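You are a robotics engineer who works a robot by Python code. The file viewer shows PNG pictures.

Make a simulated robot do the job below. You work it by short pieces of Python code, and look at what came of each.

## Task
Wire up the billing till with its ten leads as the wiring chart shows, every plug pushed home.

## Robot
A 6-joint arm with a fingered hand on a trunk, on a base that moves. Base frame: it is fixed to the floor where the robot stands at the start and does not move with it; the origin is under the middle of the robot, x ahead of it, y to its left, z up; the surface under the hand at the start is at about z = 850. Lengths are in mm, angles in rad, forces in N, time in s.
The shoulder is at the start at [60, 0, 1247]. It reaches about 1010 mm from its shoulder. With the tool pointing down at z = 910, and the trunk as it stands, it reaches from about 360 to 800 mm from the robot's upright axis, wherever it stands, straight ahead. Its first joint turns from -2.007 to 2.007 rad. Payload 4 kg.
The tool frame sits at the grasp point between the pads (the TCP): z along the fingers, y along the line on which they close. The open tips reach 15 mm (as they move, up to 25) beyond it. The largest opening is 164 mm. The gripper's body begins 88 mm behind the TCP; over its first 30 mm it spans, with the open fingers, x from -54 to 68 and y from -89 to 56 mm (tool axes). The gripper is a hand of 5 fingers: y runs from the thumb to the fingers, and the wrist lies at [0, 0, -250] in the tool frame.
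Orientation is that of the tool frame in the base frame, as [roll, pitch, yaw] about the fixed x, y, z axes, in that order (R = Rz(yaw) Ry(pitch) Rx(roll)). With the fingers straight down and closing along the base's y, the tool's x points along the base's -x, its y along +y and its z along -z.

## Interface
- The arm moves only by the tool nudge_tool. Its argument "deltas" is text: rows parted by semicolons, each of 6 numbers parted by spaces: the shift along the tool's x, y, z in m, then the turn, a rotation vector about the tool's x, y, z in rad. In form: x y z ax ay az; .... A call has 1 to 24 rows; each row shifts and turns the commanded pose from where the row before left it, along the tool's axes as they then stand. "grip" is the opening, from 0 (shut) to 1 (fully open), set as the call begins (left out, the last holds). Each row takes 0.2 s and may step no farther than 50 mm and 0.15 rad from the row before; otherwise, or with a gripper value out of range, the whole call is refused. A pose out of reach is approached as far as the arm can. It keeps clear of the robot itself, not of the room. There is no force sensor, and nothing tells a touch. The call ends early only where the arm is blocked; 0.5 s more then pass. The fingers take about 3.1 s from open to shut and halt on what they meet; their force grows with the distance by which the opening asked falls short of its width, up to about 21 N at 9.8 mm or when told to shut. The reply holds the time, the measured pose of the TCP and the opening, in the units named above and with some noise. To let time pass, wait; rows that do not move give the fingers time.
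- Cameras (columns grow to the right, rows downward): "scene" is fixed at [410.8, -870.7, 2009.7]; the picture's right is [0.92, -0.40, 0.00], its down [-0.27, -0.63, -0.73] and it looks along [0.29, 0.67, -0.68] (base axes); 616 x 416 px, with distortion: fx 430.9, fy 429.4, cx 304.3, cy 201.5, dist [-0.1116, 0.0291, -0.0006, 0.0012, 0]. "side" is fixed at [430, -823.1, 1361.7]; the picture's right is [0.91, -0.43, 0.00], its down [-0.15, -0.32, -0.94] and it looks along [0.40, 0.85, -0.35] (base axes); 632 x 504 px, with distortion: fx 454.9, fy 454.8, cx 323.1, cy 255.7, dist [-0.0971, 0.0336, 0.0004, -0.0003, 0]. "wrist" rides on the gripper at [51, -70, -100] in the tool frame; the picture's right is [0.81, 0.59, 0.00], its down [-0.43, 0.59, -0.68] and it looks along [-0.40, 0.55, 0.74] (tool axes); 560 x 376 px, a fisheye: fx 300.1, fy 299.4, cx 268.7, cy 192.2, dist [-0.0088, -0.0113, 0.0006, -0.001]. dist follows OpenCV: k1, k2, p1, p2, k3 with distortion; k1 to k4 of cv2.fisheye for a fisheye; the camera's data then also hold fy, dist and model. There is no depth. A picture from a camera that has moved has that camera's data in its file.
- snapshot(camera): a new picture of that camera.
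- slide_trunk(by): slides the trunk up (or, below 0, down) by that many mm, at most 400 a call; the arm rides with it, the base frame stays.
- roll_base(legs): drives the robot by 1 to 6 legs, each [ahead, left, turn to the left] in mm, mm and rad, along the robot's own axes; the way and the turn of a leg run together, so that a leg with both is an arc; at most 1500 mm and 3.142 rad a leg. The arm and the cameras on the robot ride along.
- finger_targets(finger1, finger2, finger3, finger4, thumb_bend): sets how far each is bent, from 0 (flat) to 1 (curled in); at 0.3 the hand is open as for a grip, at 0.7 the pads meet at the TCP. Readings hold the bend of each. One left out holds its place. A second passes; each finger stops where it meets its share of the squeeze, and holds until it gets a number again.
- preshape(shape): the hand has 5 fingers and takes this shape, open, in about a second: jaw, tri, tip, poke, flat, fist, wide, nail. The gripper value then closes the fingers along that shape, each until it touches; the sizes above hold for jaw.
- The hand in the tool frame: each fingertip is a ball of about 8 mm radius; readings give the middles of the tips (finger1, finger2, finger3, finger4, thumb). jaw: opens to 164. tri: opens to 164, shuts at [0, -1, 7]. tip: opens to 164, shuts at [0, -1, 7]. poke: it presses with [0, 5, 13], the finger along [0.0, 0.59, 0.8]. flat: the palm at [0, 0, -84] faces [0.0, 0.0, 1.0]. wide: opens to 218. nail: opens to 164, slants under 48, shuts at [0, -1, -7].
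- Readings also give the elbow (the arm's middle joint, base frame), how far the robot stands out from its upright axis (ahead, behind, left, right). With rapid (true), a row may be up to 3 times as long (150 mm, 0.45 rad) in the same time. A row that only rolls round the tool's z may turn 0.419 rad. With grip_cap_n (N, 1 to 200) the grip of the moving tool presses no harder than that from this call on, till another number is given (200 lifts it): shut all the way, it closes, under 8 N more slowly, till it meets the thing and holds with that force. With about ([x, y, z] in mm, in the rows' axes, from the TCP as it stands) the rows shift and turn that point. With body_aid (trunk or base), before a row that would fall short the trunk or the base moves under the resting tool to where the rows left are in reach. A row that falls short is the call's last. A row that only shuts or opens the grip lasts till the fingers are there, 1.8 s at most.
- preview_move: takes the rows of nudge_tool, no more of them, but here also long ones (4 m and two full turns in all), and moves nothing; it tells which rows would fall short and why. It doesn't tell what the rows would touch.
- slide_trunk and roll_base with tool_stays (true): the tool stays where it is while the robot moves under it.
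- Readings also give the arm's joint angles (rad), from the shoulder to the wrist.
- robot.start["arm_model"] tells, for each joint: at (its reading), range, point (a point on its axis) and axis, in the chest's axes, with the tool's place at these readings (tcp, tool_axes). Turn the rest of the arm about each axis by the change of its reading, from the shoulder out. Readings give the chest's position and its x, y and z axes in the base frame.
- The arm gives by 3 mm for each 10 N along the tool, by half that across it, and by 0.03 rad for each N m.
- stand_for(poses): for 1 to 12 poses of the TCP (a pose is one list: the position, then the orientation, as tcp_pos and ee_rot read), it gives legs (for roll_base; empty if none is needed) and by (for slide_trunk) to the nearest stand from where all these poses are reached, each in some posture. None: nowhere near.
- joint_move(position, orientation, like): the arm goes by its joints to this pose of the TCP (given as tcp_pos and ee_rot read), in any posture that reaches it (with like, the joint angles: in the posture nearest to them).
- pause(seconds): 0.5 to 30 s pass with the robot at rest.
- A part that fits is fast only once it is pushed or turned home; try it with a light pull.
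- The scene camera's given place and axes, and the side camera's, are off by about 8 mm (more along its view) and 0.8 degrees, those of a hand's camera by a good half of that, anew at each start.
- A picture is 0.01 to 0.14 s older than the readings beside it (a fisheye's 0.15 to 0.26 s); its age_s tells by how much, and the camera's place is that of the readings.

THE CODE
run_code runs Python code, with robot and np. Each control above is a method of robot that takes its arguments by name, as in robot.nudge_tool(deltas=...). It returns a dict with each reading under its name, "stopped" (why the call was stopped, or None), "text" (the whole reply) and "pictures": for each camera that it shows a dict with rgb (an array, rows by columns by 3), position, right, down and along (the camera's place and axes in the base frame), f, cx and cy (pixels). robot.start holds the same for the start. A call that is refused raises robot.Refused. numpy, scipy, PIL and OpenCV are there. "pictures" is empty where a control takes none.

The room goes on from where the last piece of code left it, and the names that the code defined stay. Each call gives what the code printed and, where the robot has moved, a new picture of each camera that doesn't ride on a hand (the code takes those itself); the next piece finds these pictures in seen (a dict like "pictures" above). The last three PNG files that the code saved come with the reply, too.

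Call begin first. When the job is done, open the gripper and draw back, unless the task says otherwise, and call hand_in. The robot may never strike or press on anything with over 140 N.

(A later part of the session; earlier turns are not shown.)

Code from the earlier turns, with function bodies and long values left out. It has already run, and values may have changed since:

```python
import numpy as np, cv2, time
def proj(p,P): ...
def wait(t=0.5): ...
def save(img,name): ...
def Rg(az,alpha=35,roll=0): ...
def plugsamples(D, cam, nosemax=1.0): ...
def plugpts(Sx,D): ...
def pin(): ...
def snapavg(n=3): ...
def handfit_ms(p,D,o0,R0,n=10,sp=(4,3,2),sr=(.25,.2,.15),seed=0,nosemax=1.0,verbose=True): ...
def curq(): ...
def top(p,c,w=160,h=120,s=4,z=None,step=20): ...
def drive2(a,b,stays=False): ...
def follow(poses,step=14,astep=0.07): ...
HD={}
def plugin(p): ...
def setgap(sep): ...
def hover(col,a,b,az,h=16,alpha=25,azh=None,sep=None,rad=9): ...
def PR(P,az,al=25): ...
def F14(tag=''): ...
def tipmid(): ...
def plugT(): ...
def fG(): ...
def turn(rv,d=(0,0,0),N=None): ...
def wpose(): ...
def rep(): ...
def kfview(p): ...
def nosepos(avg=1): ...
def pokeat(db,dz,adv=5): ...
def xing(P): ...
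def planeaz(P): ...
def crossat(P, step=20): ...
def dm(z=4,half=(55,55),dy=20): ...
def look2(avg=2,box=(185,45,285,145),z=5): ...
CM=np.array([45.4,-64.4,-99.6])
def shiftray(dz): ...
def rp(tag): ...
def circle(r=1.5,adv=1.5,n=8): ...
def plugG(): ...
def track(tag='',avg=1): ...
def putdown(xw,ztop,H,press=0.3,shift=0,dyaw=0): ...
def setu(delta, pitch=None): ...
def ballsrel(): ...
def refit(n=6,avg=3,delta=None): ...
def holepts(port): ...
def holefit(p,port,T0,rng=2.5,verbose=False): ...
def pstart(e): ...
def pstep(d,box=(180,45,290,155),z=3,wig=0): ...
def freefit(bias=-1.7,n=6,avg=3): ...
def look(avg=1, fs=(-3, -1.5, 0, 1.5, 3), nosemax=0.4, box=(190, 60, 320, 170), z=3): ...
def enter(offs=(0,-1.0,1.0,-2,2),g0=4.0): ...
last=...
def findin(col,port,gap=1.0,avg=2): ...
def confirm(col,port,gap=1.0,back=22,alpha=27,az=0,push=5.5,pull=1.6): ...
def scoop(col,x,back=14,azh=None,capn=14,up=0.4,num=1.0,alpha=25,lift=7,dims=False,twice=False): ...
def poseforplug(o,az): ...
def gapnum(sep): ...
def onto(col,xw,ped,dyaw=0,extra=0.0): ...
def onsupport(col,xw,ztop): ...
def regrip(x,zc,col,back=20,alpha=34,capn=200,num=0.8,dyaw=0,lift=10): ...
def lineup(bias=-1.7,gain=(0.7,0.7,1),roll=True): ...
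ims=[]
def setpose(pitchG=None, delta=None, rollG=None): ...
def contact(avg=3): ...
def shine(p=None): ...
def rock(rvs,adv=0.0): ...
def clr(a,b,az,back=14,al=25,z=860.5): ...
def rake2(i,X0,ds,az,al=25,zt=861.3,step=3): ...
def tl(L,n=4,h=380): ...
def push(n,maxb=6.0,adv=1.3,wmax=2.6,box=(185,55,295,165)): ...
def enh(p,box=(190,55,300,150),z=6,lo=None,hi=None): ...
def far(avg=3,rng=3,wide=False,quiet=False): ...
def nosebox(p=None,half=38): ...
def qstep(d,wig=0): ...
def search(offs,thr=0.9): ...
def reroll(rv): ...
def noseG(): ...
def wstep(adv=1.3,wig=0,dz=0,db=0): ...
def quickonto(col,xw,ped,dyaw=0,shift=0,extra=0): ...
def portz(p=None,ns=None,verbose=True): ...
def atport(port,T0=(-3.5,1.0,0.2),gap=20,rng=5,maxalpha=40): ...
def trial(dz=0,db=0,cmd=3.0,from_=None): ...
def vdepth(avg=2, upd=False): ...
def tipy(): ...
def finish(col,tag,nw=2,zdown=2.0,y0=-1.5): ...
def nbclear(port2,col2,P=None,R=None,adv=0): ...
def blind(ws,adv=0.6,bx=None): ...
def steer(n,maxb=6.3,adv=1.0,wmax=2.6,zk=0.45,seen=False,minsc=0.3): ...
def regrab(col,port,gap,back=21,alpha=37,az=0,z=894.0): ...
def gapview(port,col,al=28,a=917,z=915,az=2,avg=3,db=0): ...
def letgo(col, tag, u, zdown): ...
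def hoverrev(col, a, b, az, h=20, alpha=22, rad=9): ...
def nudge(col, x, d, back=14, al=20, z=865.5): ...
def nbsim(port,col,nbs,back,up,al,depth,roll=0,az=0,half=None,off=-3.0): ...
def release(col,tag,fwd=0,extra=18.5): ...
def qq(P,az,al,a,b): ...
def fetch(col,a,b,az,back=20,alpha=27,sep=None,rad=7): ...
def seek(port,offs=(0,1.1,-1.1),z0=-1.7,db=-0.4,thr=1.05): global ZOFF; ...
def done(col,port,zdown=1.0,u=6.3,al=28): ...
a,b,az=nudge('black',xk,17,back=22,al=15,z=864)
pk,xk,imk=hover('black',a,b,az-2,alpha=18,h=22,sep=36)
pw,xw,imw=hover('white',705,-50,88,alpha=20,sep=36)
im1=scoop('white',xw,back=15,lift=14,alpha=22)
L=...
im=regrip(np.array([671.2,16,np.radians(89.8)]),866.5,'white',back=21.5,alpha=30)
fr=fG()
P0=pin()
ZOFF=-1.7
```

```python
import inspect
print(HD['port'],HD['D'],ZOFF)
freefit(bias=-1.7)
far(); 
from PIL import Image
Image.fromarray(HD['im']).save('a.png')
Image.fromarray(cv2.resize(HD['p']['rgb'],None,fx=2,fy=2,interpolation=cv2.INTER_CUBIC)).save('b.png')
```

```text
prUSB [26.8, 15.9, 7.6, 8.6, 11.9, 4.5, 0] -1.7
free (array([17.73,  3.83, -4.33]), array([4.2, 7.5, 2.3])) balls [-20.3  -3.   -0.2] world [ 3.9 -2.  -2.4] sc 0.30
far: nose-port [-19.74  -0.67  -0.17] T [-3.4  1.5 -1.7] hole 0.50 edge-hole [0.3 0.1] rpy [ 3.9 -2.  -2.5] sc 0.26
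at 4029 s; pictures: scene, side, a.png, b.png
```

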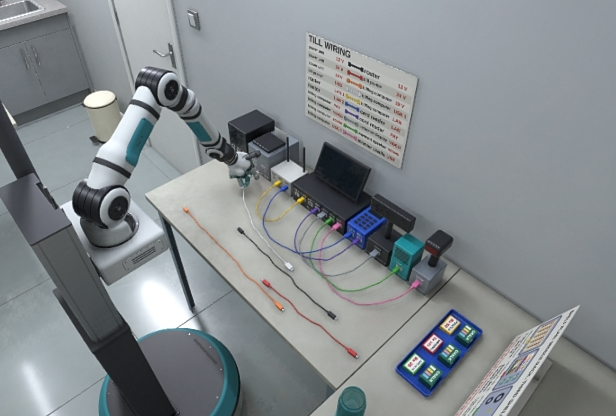

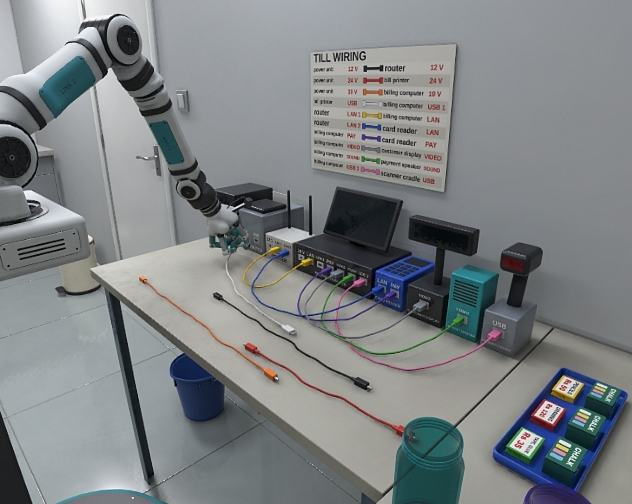

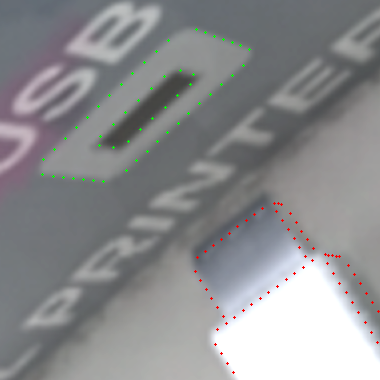

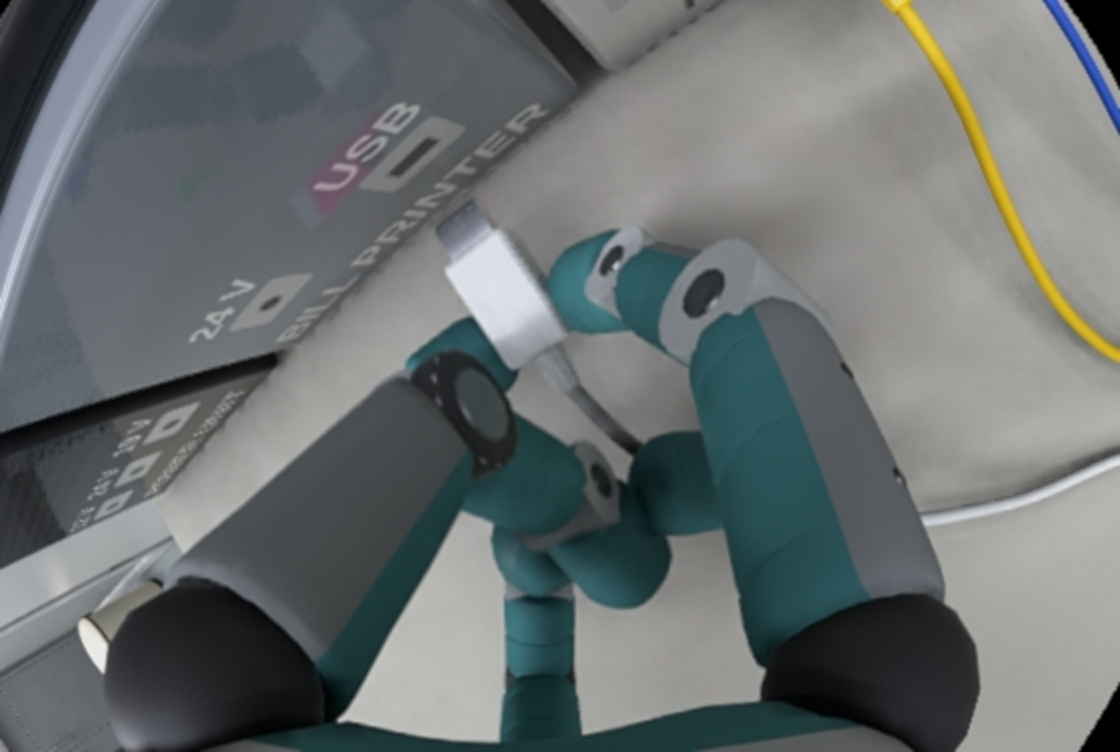

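```python
p=snapavg(4)
def ovl(p,o,R,D,box=(205,90,305,205),z=8,draw=True,gain=0.9):
    x0,y0,x1,y1=box
    im=cv2.resize(p['rgb'][y0:y1,x0:x1],None,fx=z,fy=z,interpolation=cv2.INTER_CUBIC); im=np.clip(im.astype(np.float32)*gain,0,255).astype(np.uint8)
    if draw:
        Sx=plugsamples(D,R.T@(p['position']-o),1.0)
        for u,v in (proj(p,o+plugpts(Sx,D)@R.T)-[x0,y0]+0.5)*z-0.5: cv2.circle(im,(int(u),int(v)),2,(255,0,0),-1)
    return im
o0,R0=plugin(p)
res=handfit_ms(p,HD['D'],o0,R0,n=10,sp=(3,3,4),sr=(0.12,0.2,0.12),verbose=True)
o,R=res[:2]
Image.fromarray(np.hstack([ovl(p,o,R,HD['D'],draw=False),ovl(p,o,R,HD['D'])])).save('a.png')
```

```text
0.32 front centre rel pinch (f,l,u) [17.26  5.8  -6.59] roll,pitch(down+),yaw [4.97 7.17 2.07]
0.32 front centre rel pinch (f,l,u) [17.25  5.8  -6.59] roll,pitch(down+),yaw [4.89 7.18 2.14]
0.31 front centre rel pinch (f,l,u) [17.25  5.78 -6.56] roll,pitch(down+),yaw [4.96 7.23 2.15]
at 4031 s; pictures: scene, side, a.png
```

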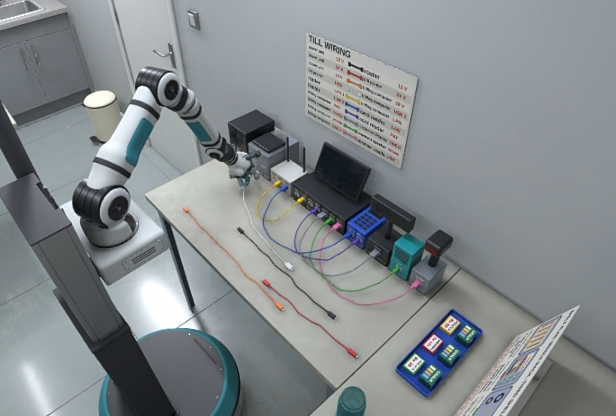

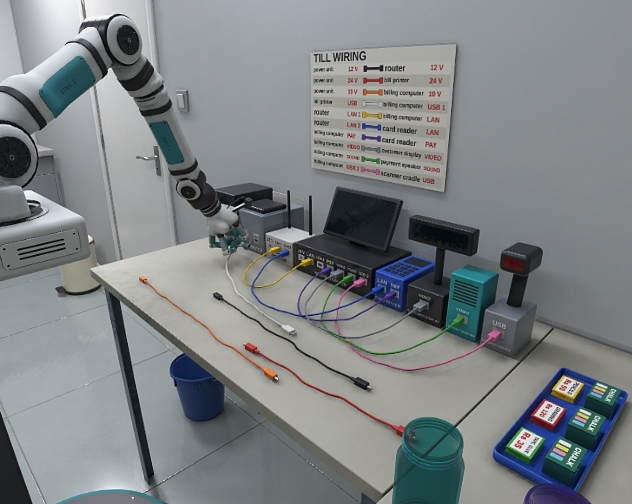

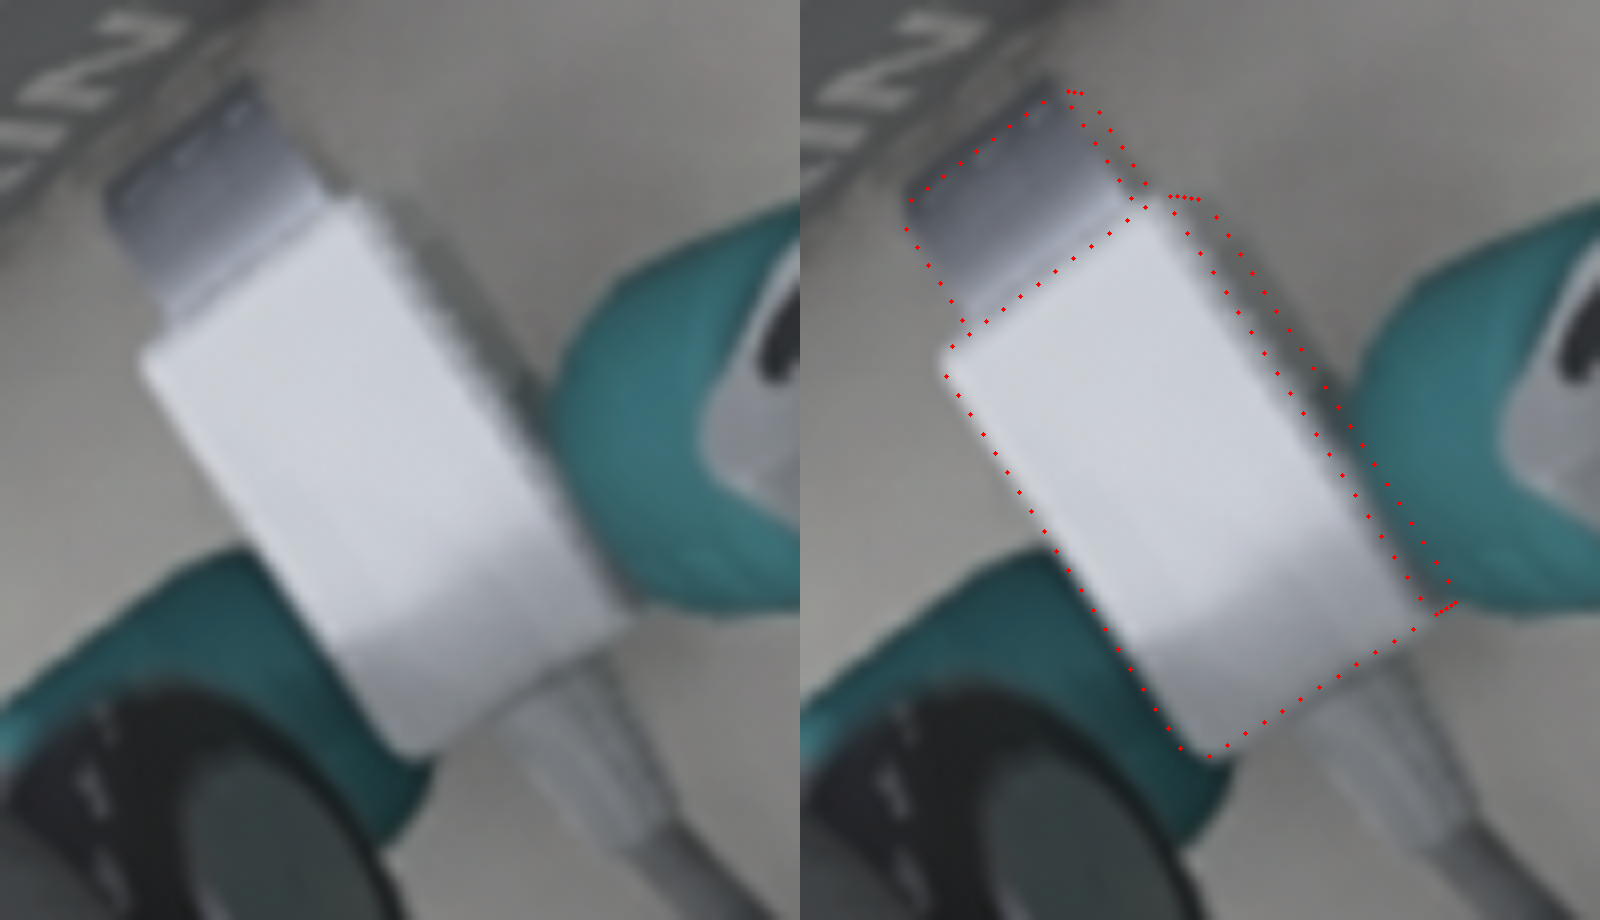

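```python
ot,Rt=plugT(); G=Rg(0,25,0); r=G@(CM-ot); print('ray G',(r/r[2]).round(2),np.linalg.norm(r))
print('tips',tipmid(), {k:np.round(v,1) for k,v in (last.items() if 'last' in globals() and isinstance(last,dict) else []) if 'tip' in k} )
oc0,Rc0=HD['oc'].copy(),HD['Rc'].copy()
L=[]
for pg,dl in [(9.5,0),(9.5,-1.5),(9.5,-3),(11.5,-4.5)]:
    HD['oc'],HD['Rc']=oc0.copy(),Rc0.copy()
    setpose(pg,dl,0); o,R=plugin(p); print(HD['score']); L.append(ovl(p,o,R,HD['D'],z=6))
tl(L,4,690)
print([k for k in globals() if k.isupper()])
```

```text
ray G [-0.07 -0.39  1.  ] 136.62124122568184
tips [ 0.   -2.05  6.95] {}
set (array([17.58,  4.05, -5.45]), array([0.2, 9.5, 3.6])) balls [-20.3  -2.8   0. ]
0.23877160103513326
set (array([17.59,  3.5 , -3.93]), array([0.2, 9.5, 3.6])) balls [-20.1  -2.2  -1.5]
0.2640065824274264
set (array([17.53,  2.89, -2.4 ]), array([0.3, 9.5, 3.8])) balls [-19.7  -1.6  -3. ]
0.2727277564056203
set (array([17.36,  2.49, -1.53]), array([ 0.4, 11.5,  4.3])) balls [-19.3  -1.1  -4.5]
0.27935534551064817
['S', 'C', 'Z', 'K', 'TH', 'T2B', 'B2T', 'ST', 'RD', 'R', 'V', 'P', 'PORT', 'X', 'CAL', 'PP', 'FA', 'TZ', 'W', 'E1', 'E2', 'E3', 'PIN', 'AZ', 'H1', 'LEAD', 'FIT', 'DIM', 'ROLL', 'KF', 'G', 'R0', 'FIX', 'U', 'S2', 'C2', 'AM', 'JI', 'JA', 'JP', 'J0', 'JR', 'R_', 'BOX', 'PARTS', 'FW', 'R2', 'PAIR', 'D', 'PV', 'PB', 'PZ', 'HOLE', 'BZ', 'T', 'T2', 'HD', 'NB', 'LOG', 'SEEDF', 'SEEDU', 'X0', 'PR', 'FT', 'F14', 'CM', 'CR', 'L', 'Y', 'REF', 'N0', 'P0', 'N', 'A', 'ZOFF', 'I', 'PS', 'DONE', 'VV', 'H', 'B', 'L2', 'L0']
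at 4031 s; pictures: none, as the robot has not moved
```

```python
F14()
Image.fromarray(np.hstack(L)).save('a.png')
```

```text
 t4030.6 [-13.9  -2.1   6. ] [13.9 -2.   7.9] 0.68 0.67
at 4031 s; pictures: none, as the robot has not moved
```

View a.png

```text
The path a.png is not an absolute path, it should start with `/`. Maybe you meant /a.png?
```

```python
import os; print(os.getcwd())
p=snapavg(2)
Image.fromarray(np.hstack(L)).save('b.png')
```

```text
/workdir/runs/start0
at 4031 s; pictures: scene, side
```

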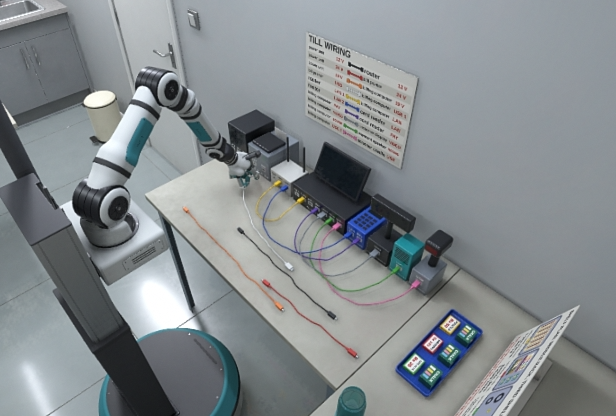

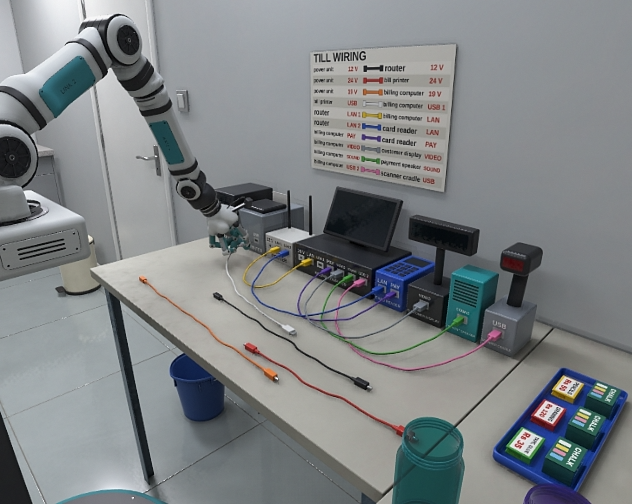

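View /workdir/runs/start0/b.png

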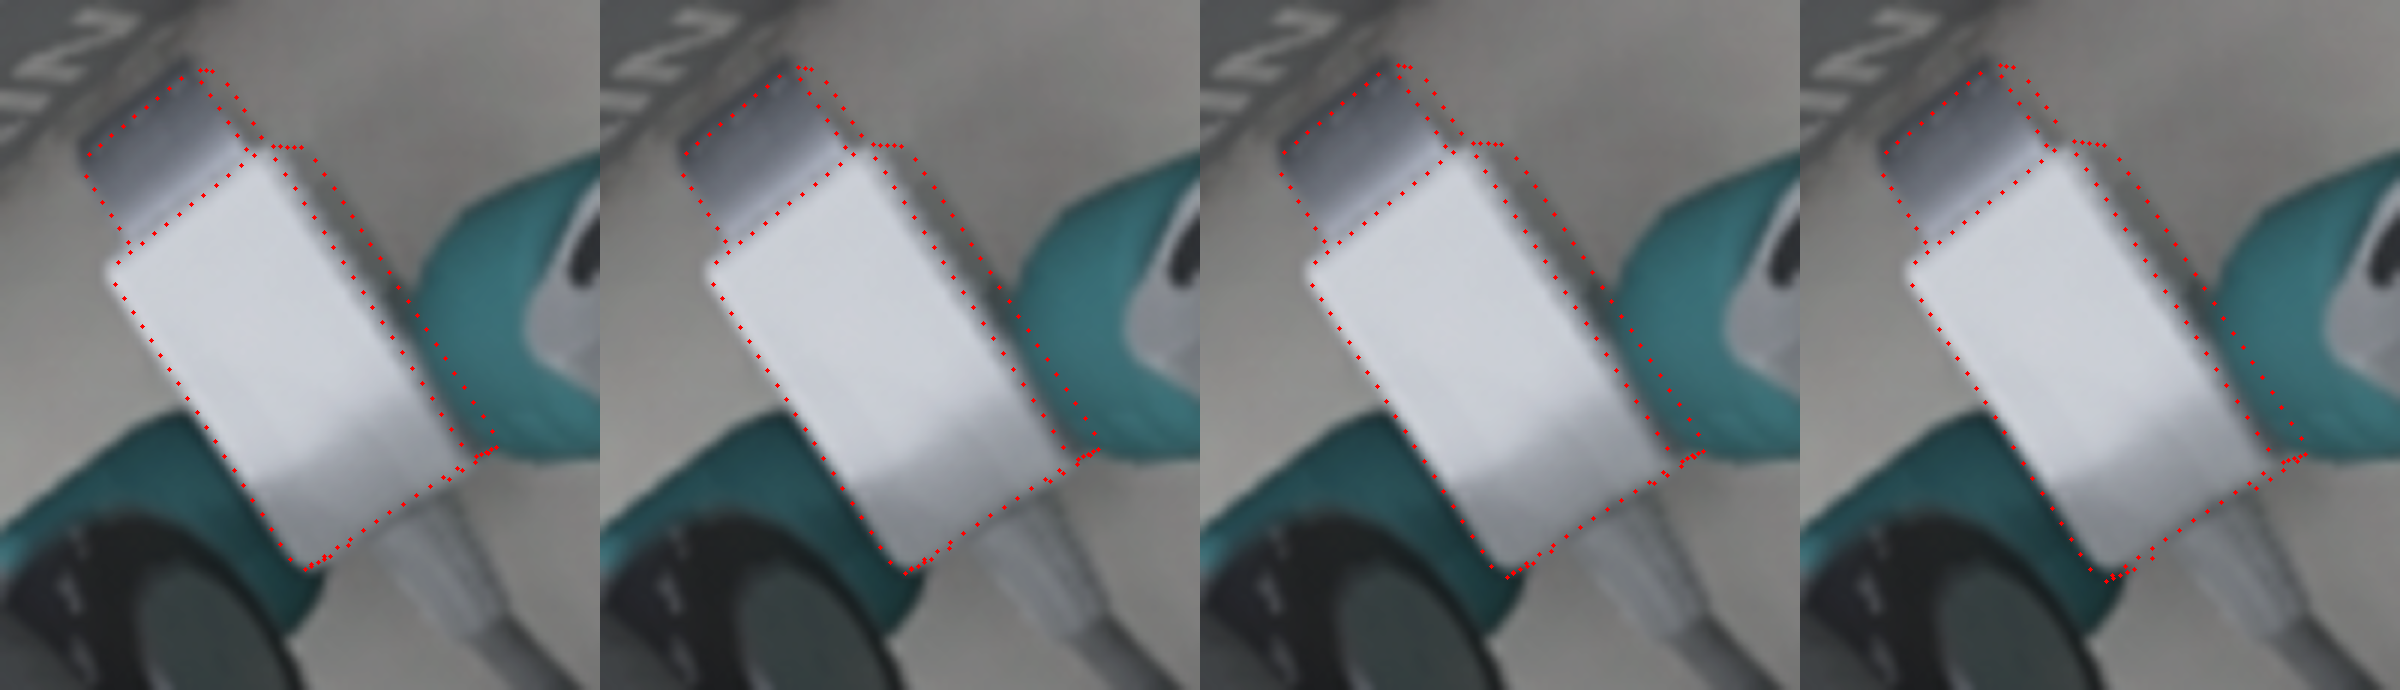

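```python
def sv(im,name='a.png'):
    if im.shape[1]>1900: im=cv2.resize(im,None,fx=1900/im.shape[1],fy=1900/im.shape[1],interpolation=cv2.INTER_AREA)
    Image.fromarray(im).save(name)
HD['oc'],HD['Rc']=oc0.copy(),Rc0.copy()
setpose(9.0,-2.0,4.0); print(wpose())
turn(-wpose()); wait(); far()
L=[HD['im']]
n0=len(ims)
r=search([(0,-0.1),(-1.1,0.3),(1.1,-0.5)],thr=1.05); print(r)
L+=ims[n0:]
sv(tl(L,4,380))
```

```text
set (array([17.62,  3.28, -3.07]), array([4.1, 8.9, 3. ])) balls [-19.9  -2.4  -2. ]
[ 3.6 -0.5 -1.8]
far: nose-port [-20.3   -1.29   2.77] T [-3.6  1.1 -1.7] hole 0.48 edge-hole [ 0.2 -0.1] rpy [-0.  -0.1  0.3] sc 0.30
trial dz 0.0 db -0.1 | berr [0.31 0.6 ] back 0.26 1.49 9.00 nose left 0.83 0.83 sc 0.36
trial dz -1.1 db 0.3 | berr [0.85 0.13] back 0.12 0.91 1.42 nose left 0.47 -0.02 sc 0.35
trial dz 1.1 db -0.5 | berr [-0.03 -0.25] back 0.58 1.14 1.95 nose left -0.11 0.05 sc 0.33
None
at 4061 s; pictures: scene, side, a.png
```

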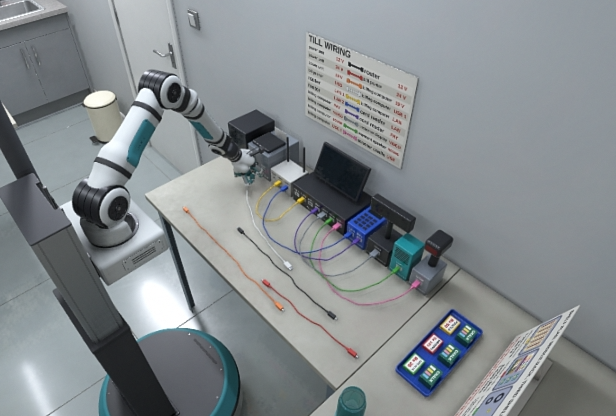

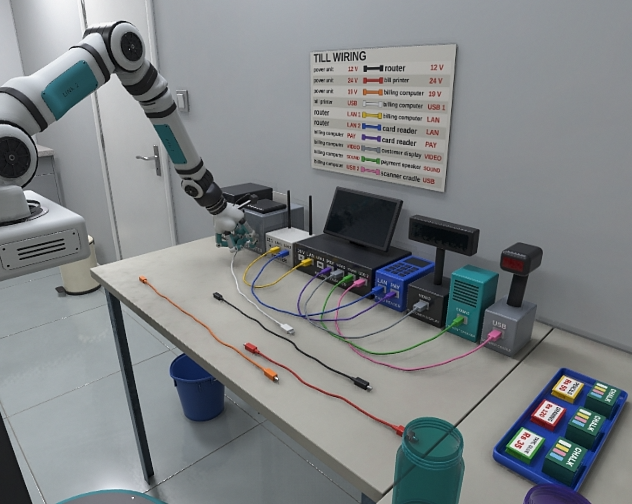

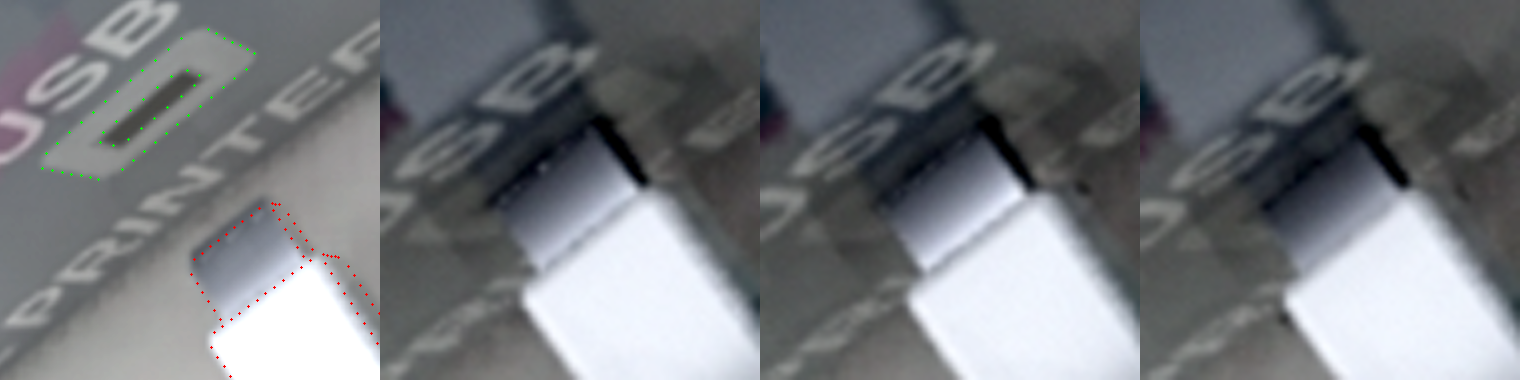

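```python
p=snapavg(4)
print(vdepth()); 
sv(tl([L[1],L[2],L[3],enh(p,box=nosebox(),z=10)],2,700))
```

```text
   seen: a -0.25 b -1.75 z 1.1 | dT [1.1 1. ] spread 3.0
[-0.25 -1.75  1.1 ]
at 4063 s; pictures: scene, side, a.png
```

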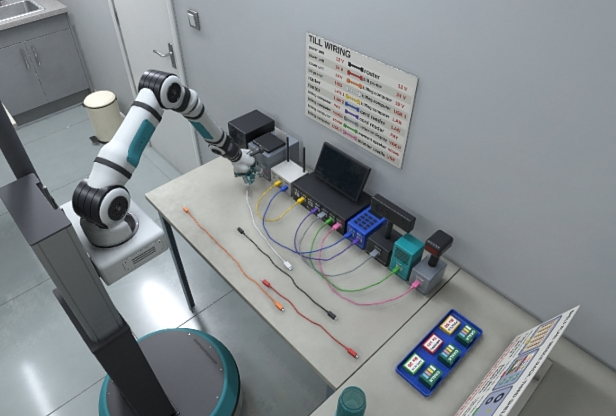

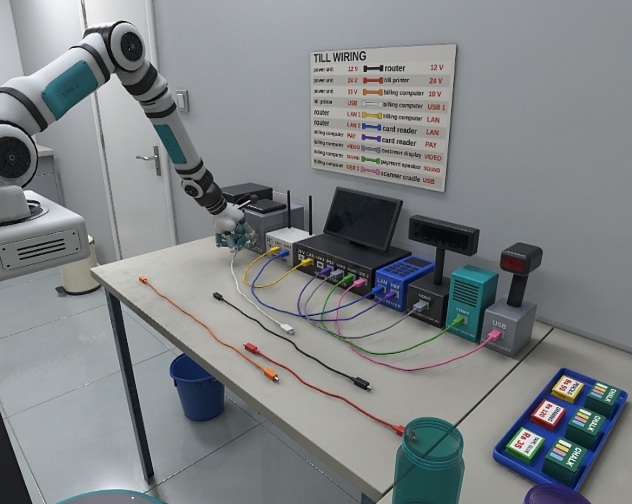

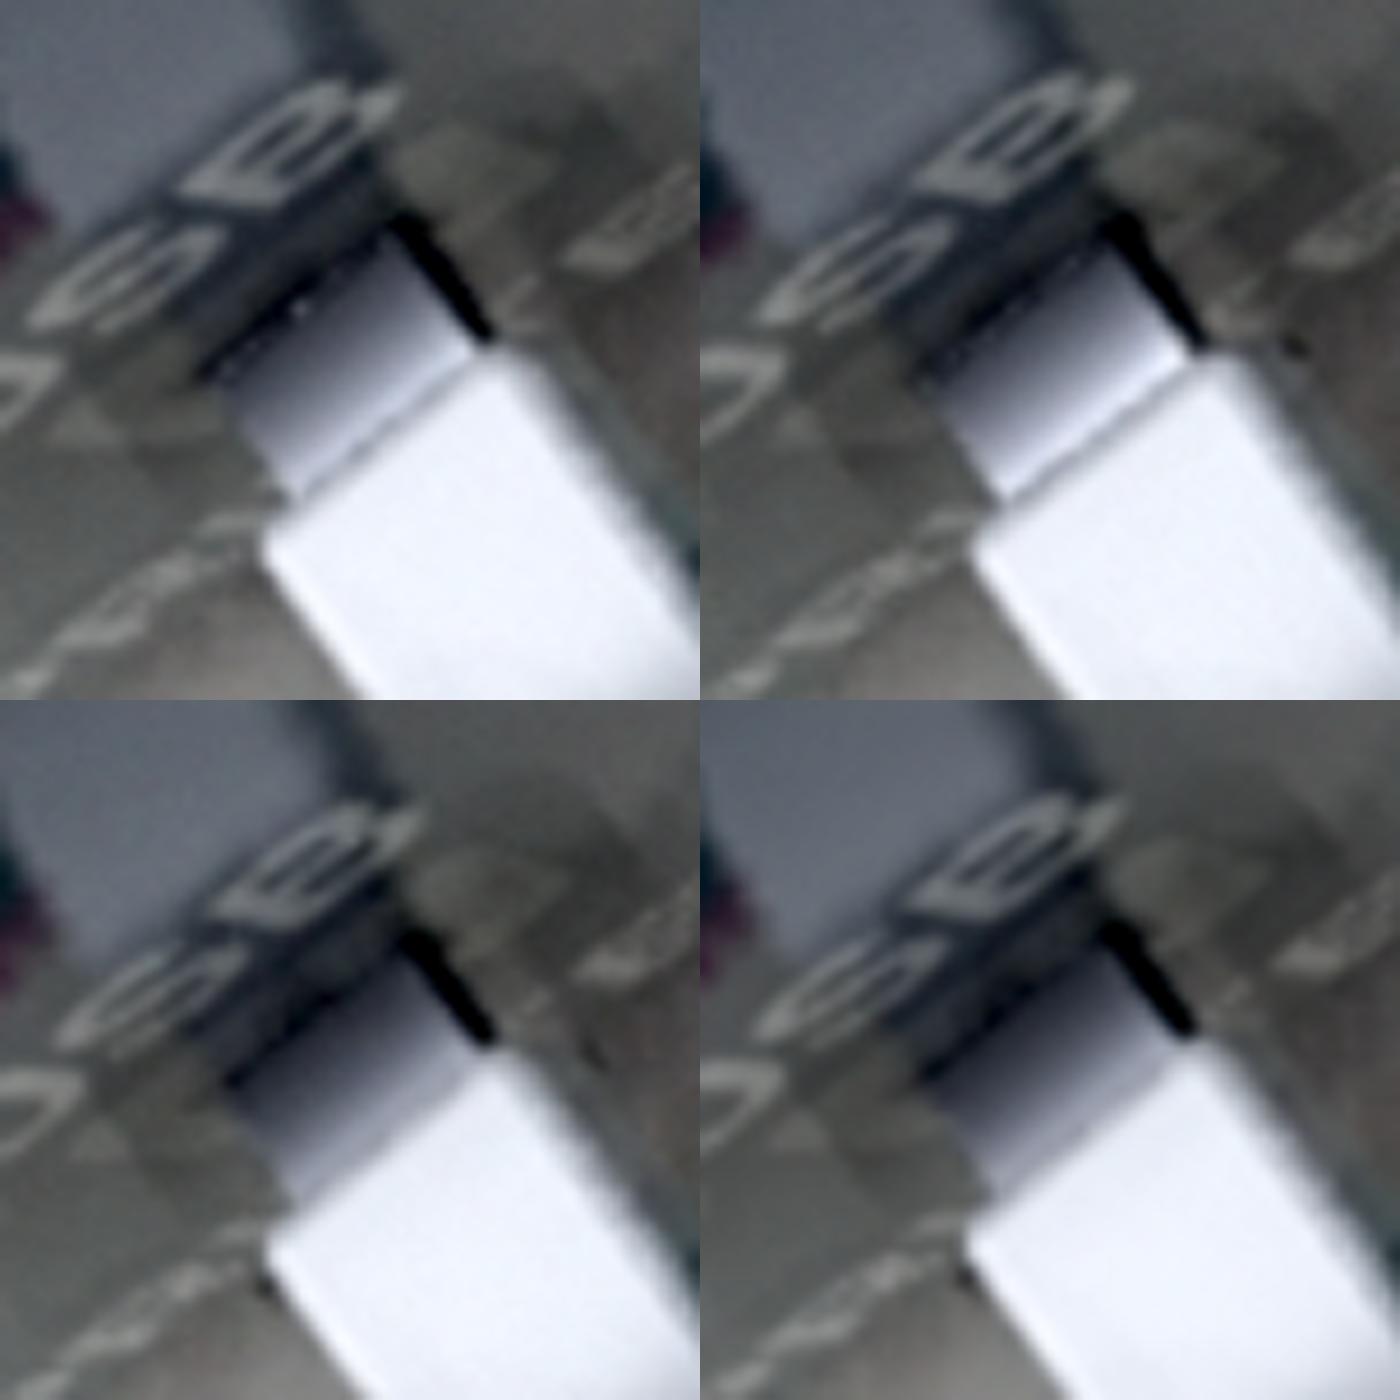

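```python
n0=len(ims)
b=trial(-1.6,0.8)
if b>1.05: b=trial(-0.5,0.7)
sv(tl(ims[n0:],2,600))
```

```text
trial dz -1.6 db 0.8 | berr [1.05 0.5 ] back 0.10 1.36 9.00 nose left 0.34 0.34 sc 0.35
trial dz -0.5 db 0.7 | berr [-0.59 -0.71] back 0.30 1.26 9.00 nose left 0.12 0.12 sc 0.34
at 4081 s; pictures: scene, side, a.png
```

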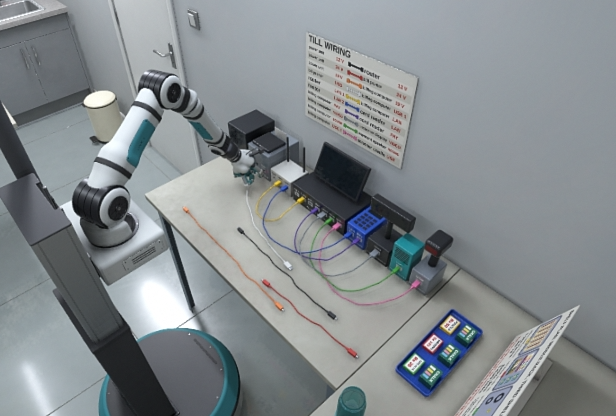

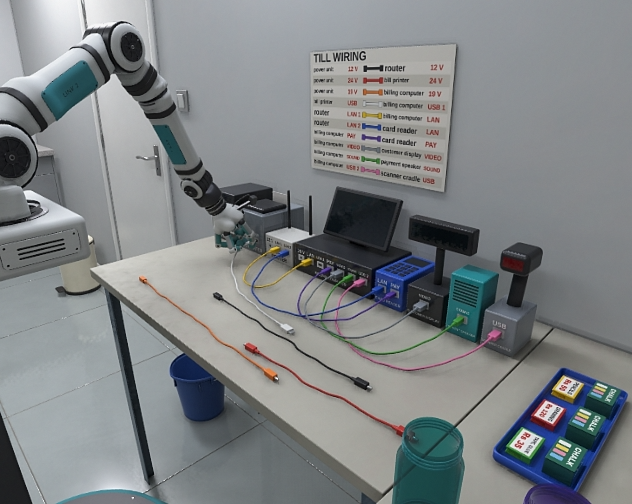

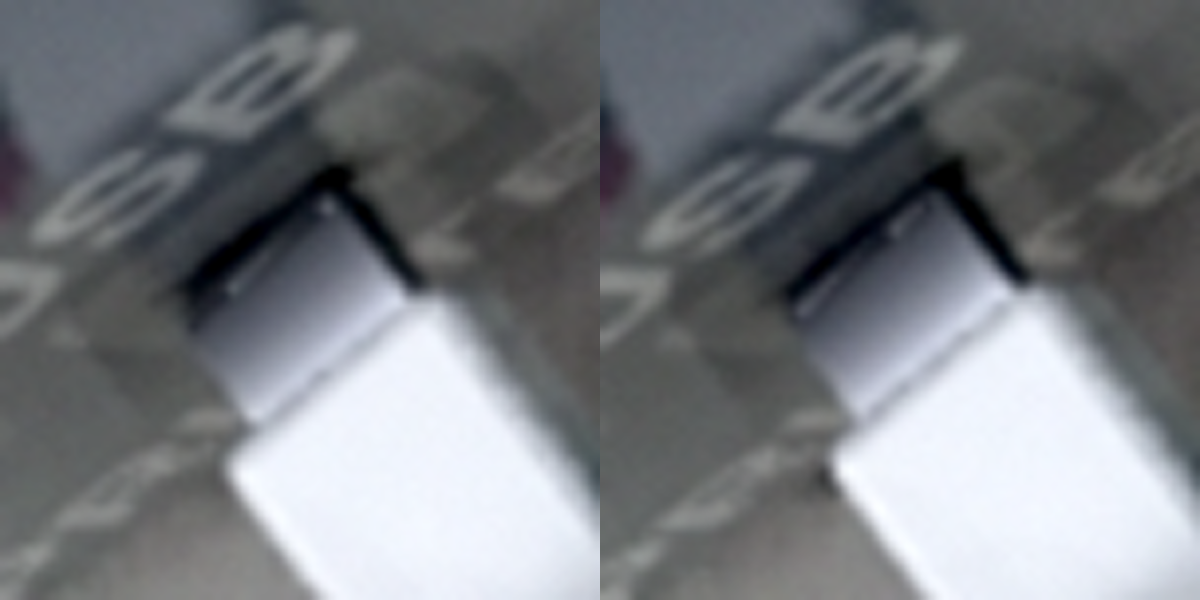

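```python
import dis
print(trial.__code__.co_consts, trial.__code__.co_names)
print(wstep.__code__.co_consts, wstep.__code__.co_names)
n0=len(ims)
b=trial(0.7,-0.3)
sv(tl(ims[n0:],2,600))
```

```text
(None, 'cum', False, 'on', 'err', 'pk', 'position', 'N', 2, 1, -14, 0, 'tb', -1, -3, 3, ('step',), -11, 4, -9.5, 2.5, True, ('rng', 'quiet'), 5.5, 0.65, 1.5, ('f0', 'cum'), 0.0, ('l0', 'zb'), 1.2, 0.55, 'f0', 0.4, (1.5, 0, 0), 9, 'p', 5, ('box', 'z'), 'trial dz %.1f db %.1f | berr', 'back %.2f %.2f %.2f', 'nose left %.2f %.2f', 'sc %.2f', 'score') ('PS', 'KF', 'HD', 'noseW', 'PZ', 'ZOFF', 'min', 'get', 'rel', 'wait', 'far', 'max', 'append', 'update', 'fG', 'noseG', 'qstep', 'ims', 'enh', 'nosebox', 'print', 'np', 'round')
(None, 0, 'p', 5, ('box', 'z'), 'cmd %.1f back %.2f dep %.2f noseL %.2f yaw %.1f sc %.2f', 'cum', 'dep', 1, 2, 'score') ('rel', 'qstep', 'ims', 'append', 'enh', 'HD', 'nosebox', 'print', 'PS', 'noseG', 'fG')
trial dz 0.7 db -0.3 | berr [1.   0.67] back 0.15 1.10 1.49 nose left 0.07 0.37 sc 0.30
at 4090 s; pictures: scene, side, a.png
```

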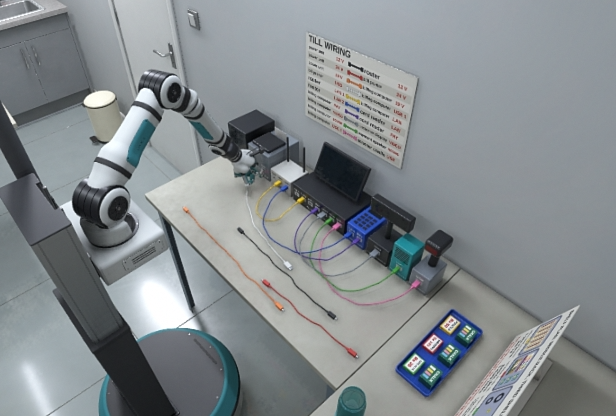

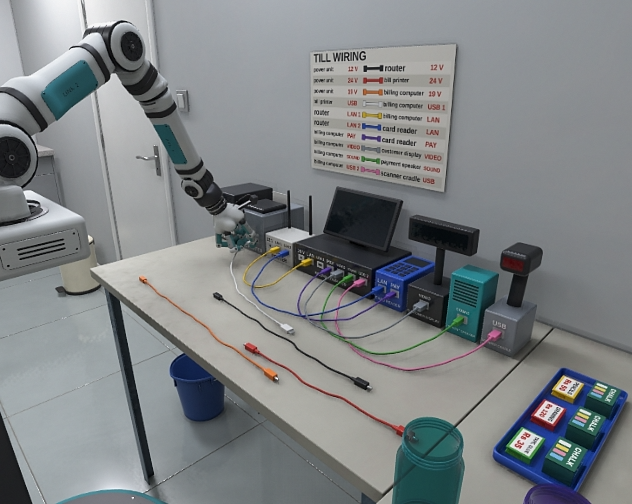

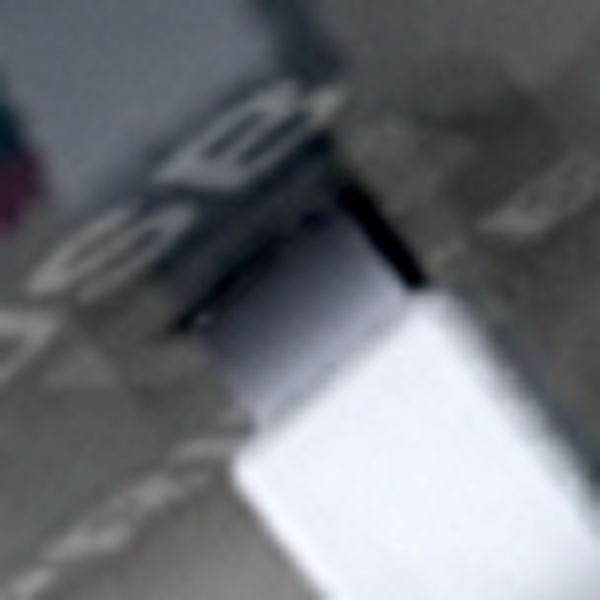

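```python
n0=len(ims)
wstep(0.5,1.3,0,0.4); wstep(0.8,1.5,0,0); wstep(0.8,1.6,0,0)
sv(tl(ims[n0:],3,600))
```

```text
cmd 3.5 back 2.12 dep 0.21 noseL 5.90 yaw 7.9 sc 0.29
cmd 4.3 back 2.54 dep 0.37 noseL 5.72 yaw 7.6 sc 0.31
cmd 5.1 back 2.68 dep 0.94 noseL 5.43 yaw 7.9 sc 0.32
at 4099 s; pictures: scene, side, a.png
```

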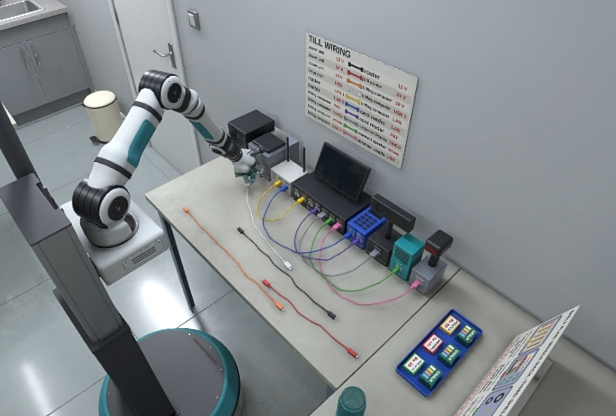

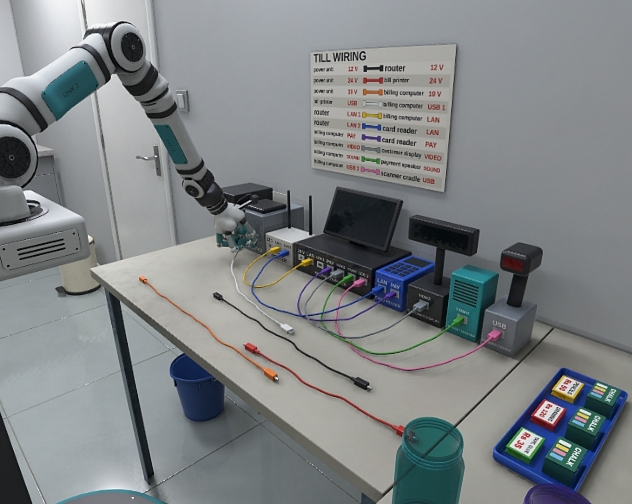

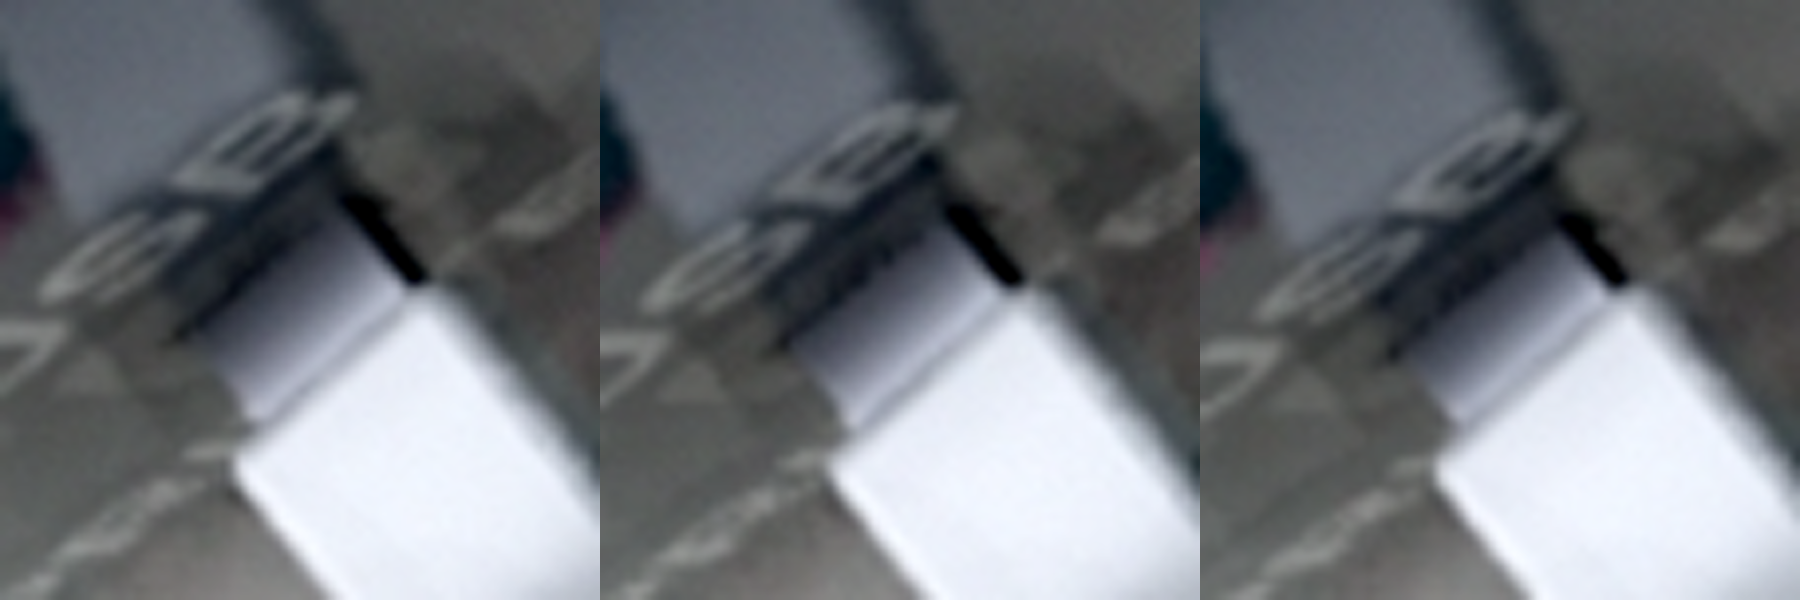

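```python
n0=len(ims)
r=steer(14,maxb=6.8,adv=1.2,minsc=0.22,zk=0.4,wmax=2.4); print(r)
F14()
sv(tl(ims[n0:][-8:],4,450))
```

```text
cmd 6.3 back 2.32 dep 2.70 noseL 5.90 yaw 8.9 sc 0.31
cmd 7.5 back 2.77 dep 3.20 noseL 5.77 yaw 8.9 sc 0.28
cmd 8.7 back 3.55 dep 3.19 noseL 4.49 yaw 6.8 sc 0.27
cmd 9.9 back 4.65 dep 2.68 noseL 4.70 yaw 7.4 sc 0.31
cmd 11.1 back 4.99 dep 3.36 noseL 4.32 yaw 6.6 sc 0.29
cmd 12.3 back 2.76 dep 8.01 noseL 3.60 yaw 4.6 sc 0.26
tracker jump
 t4118.6 [-12.7   2.7   5.5] [15.  0.  8.] 0.69 0.67
None
 t4118.6 [-12.7   2.7   5.5] [15.  0.  8.] 0.69 0.67
at 4119 s; pictures: scene, side, a.png
```

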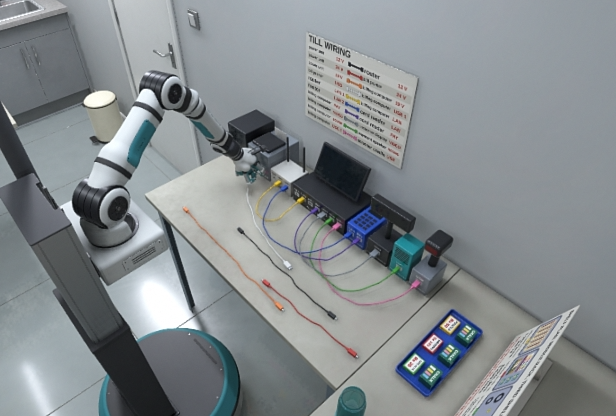

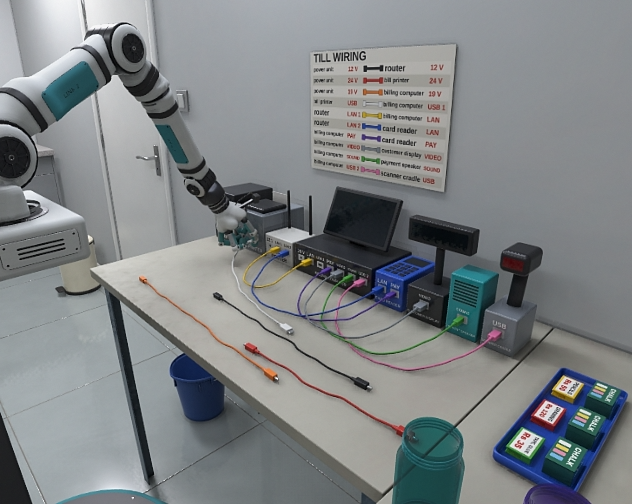

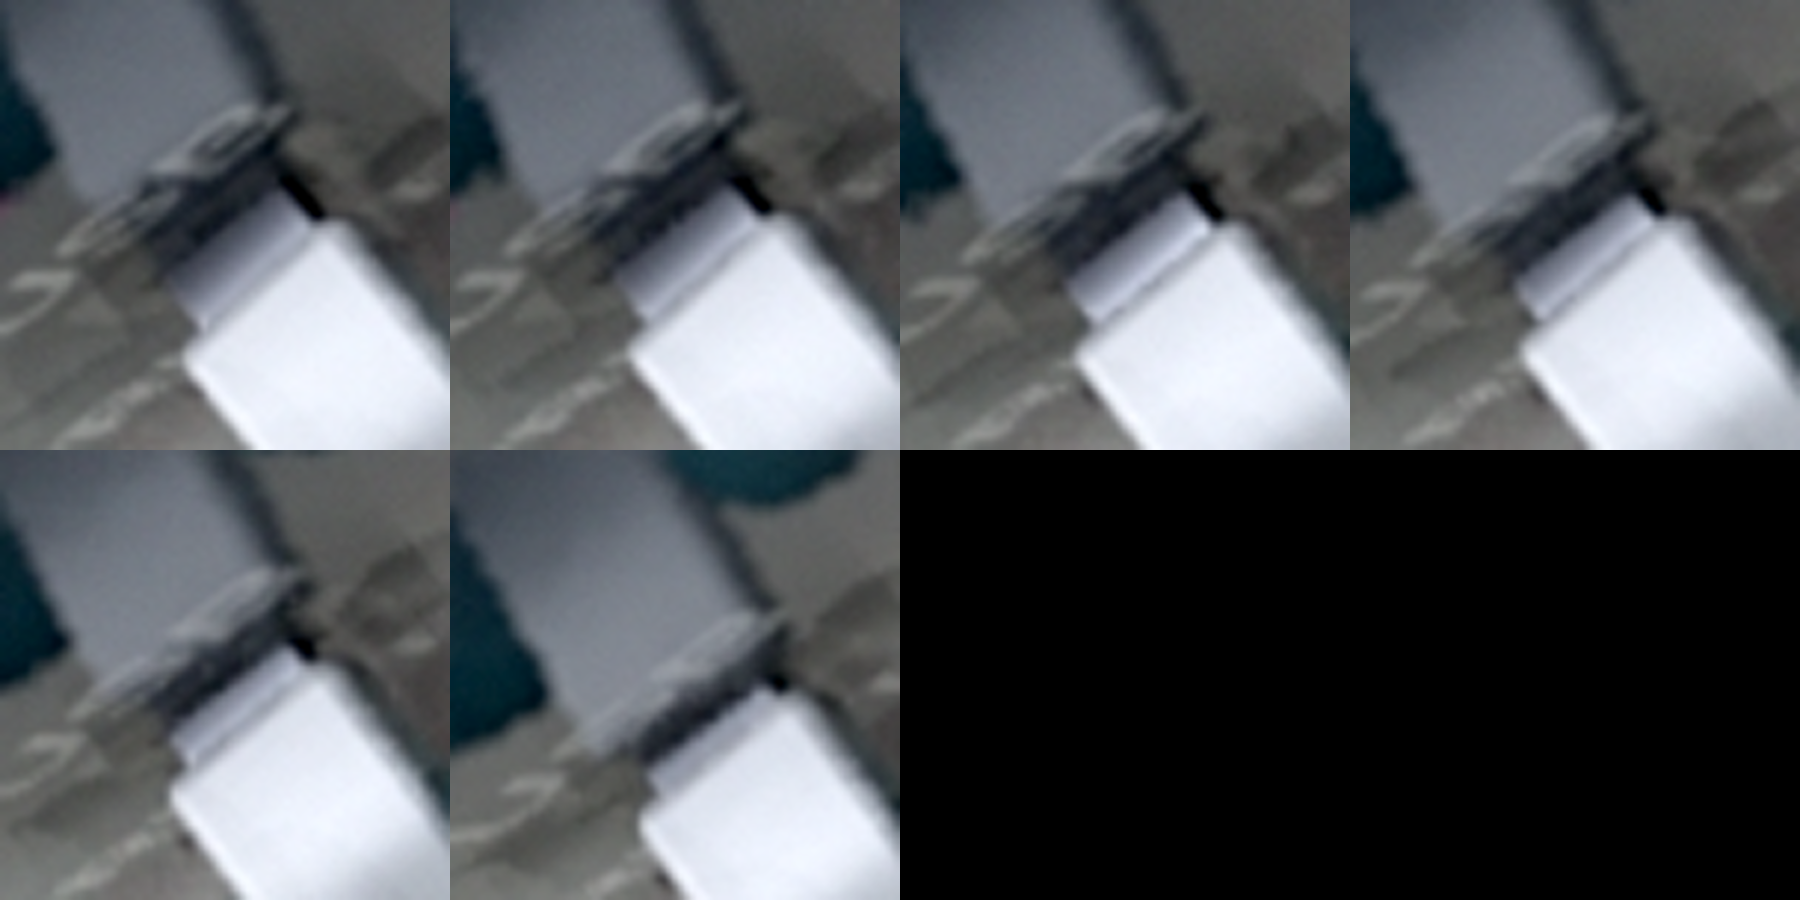

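```python
bx=(200,85,280,165)
L=[]
for k in range(4): L+=blind((2.4,),0.9,bx)
sv(tl(L,4,450))
```

```text
t4121.8 [-12.7   2.7   5.5] [15.  0.  8.] 0.69 0.67
 t4125.1 [-12.8   0.9   5.7] [15.  0.  8.] 0.69 0.67
 t4128.4 [-14.8   1.7   5.4] [13.9  0.5  7.2] 0.68 0.67
 t4131.7 [-14.8   1.7   5.4] [13.9  0.5  7.2] 0.69 0.67
at 4132 s; pictures: scene, side, a.png
```

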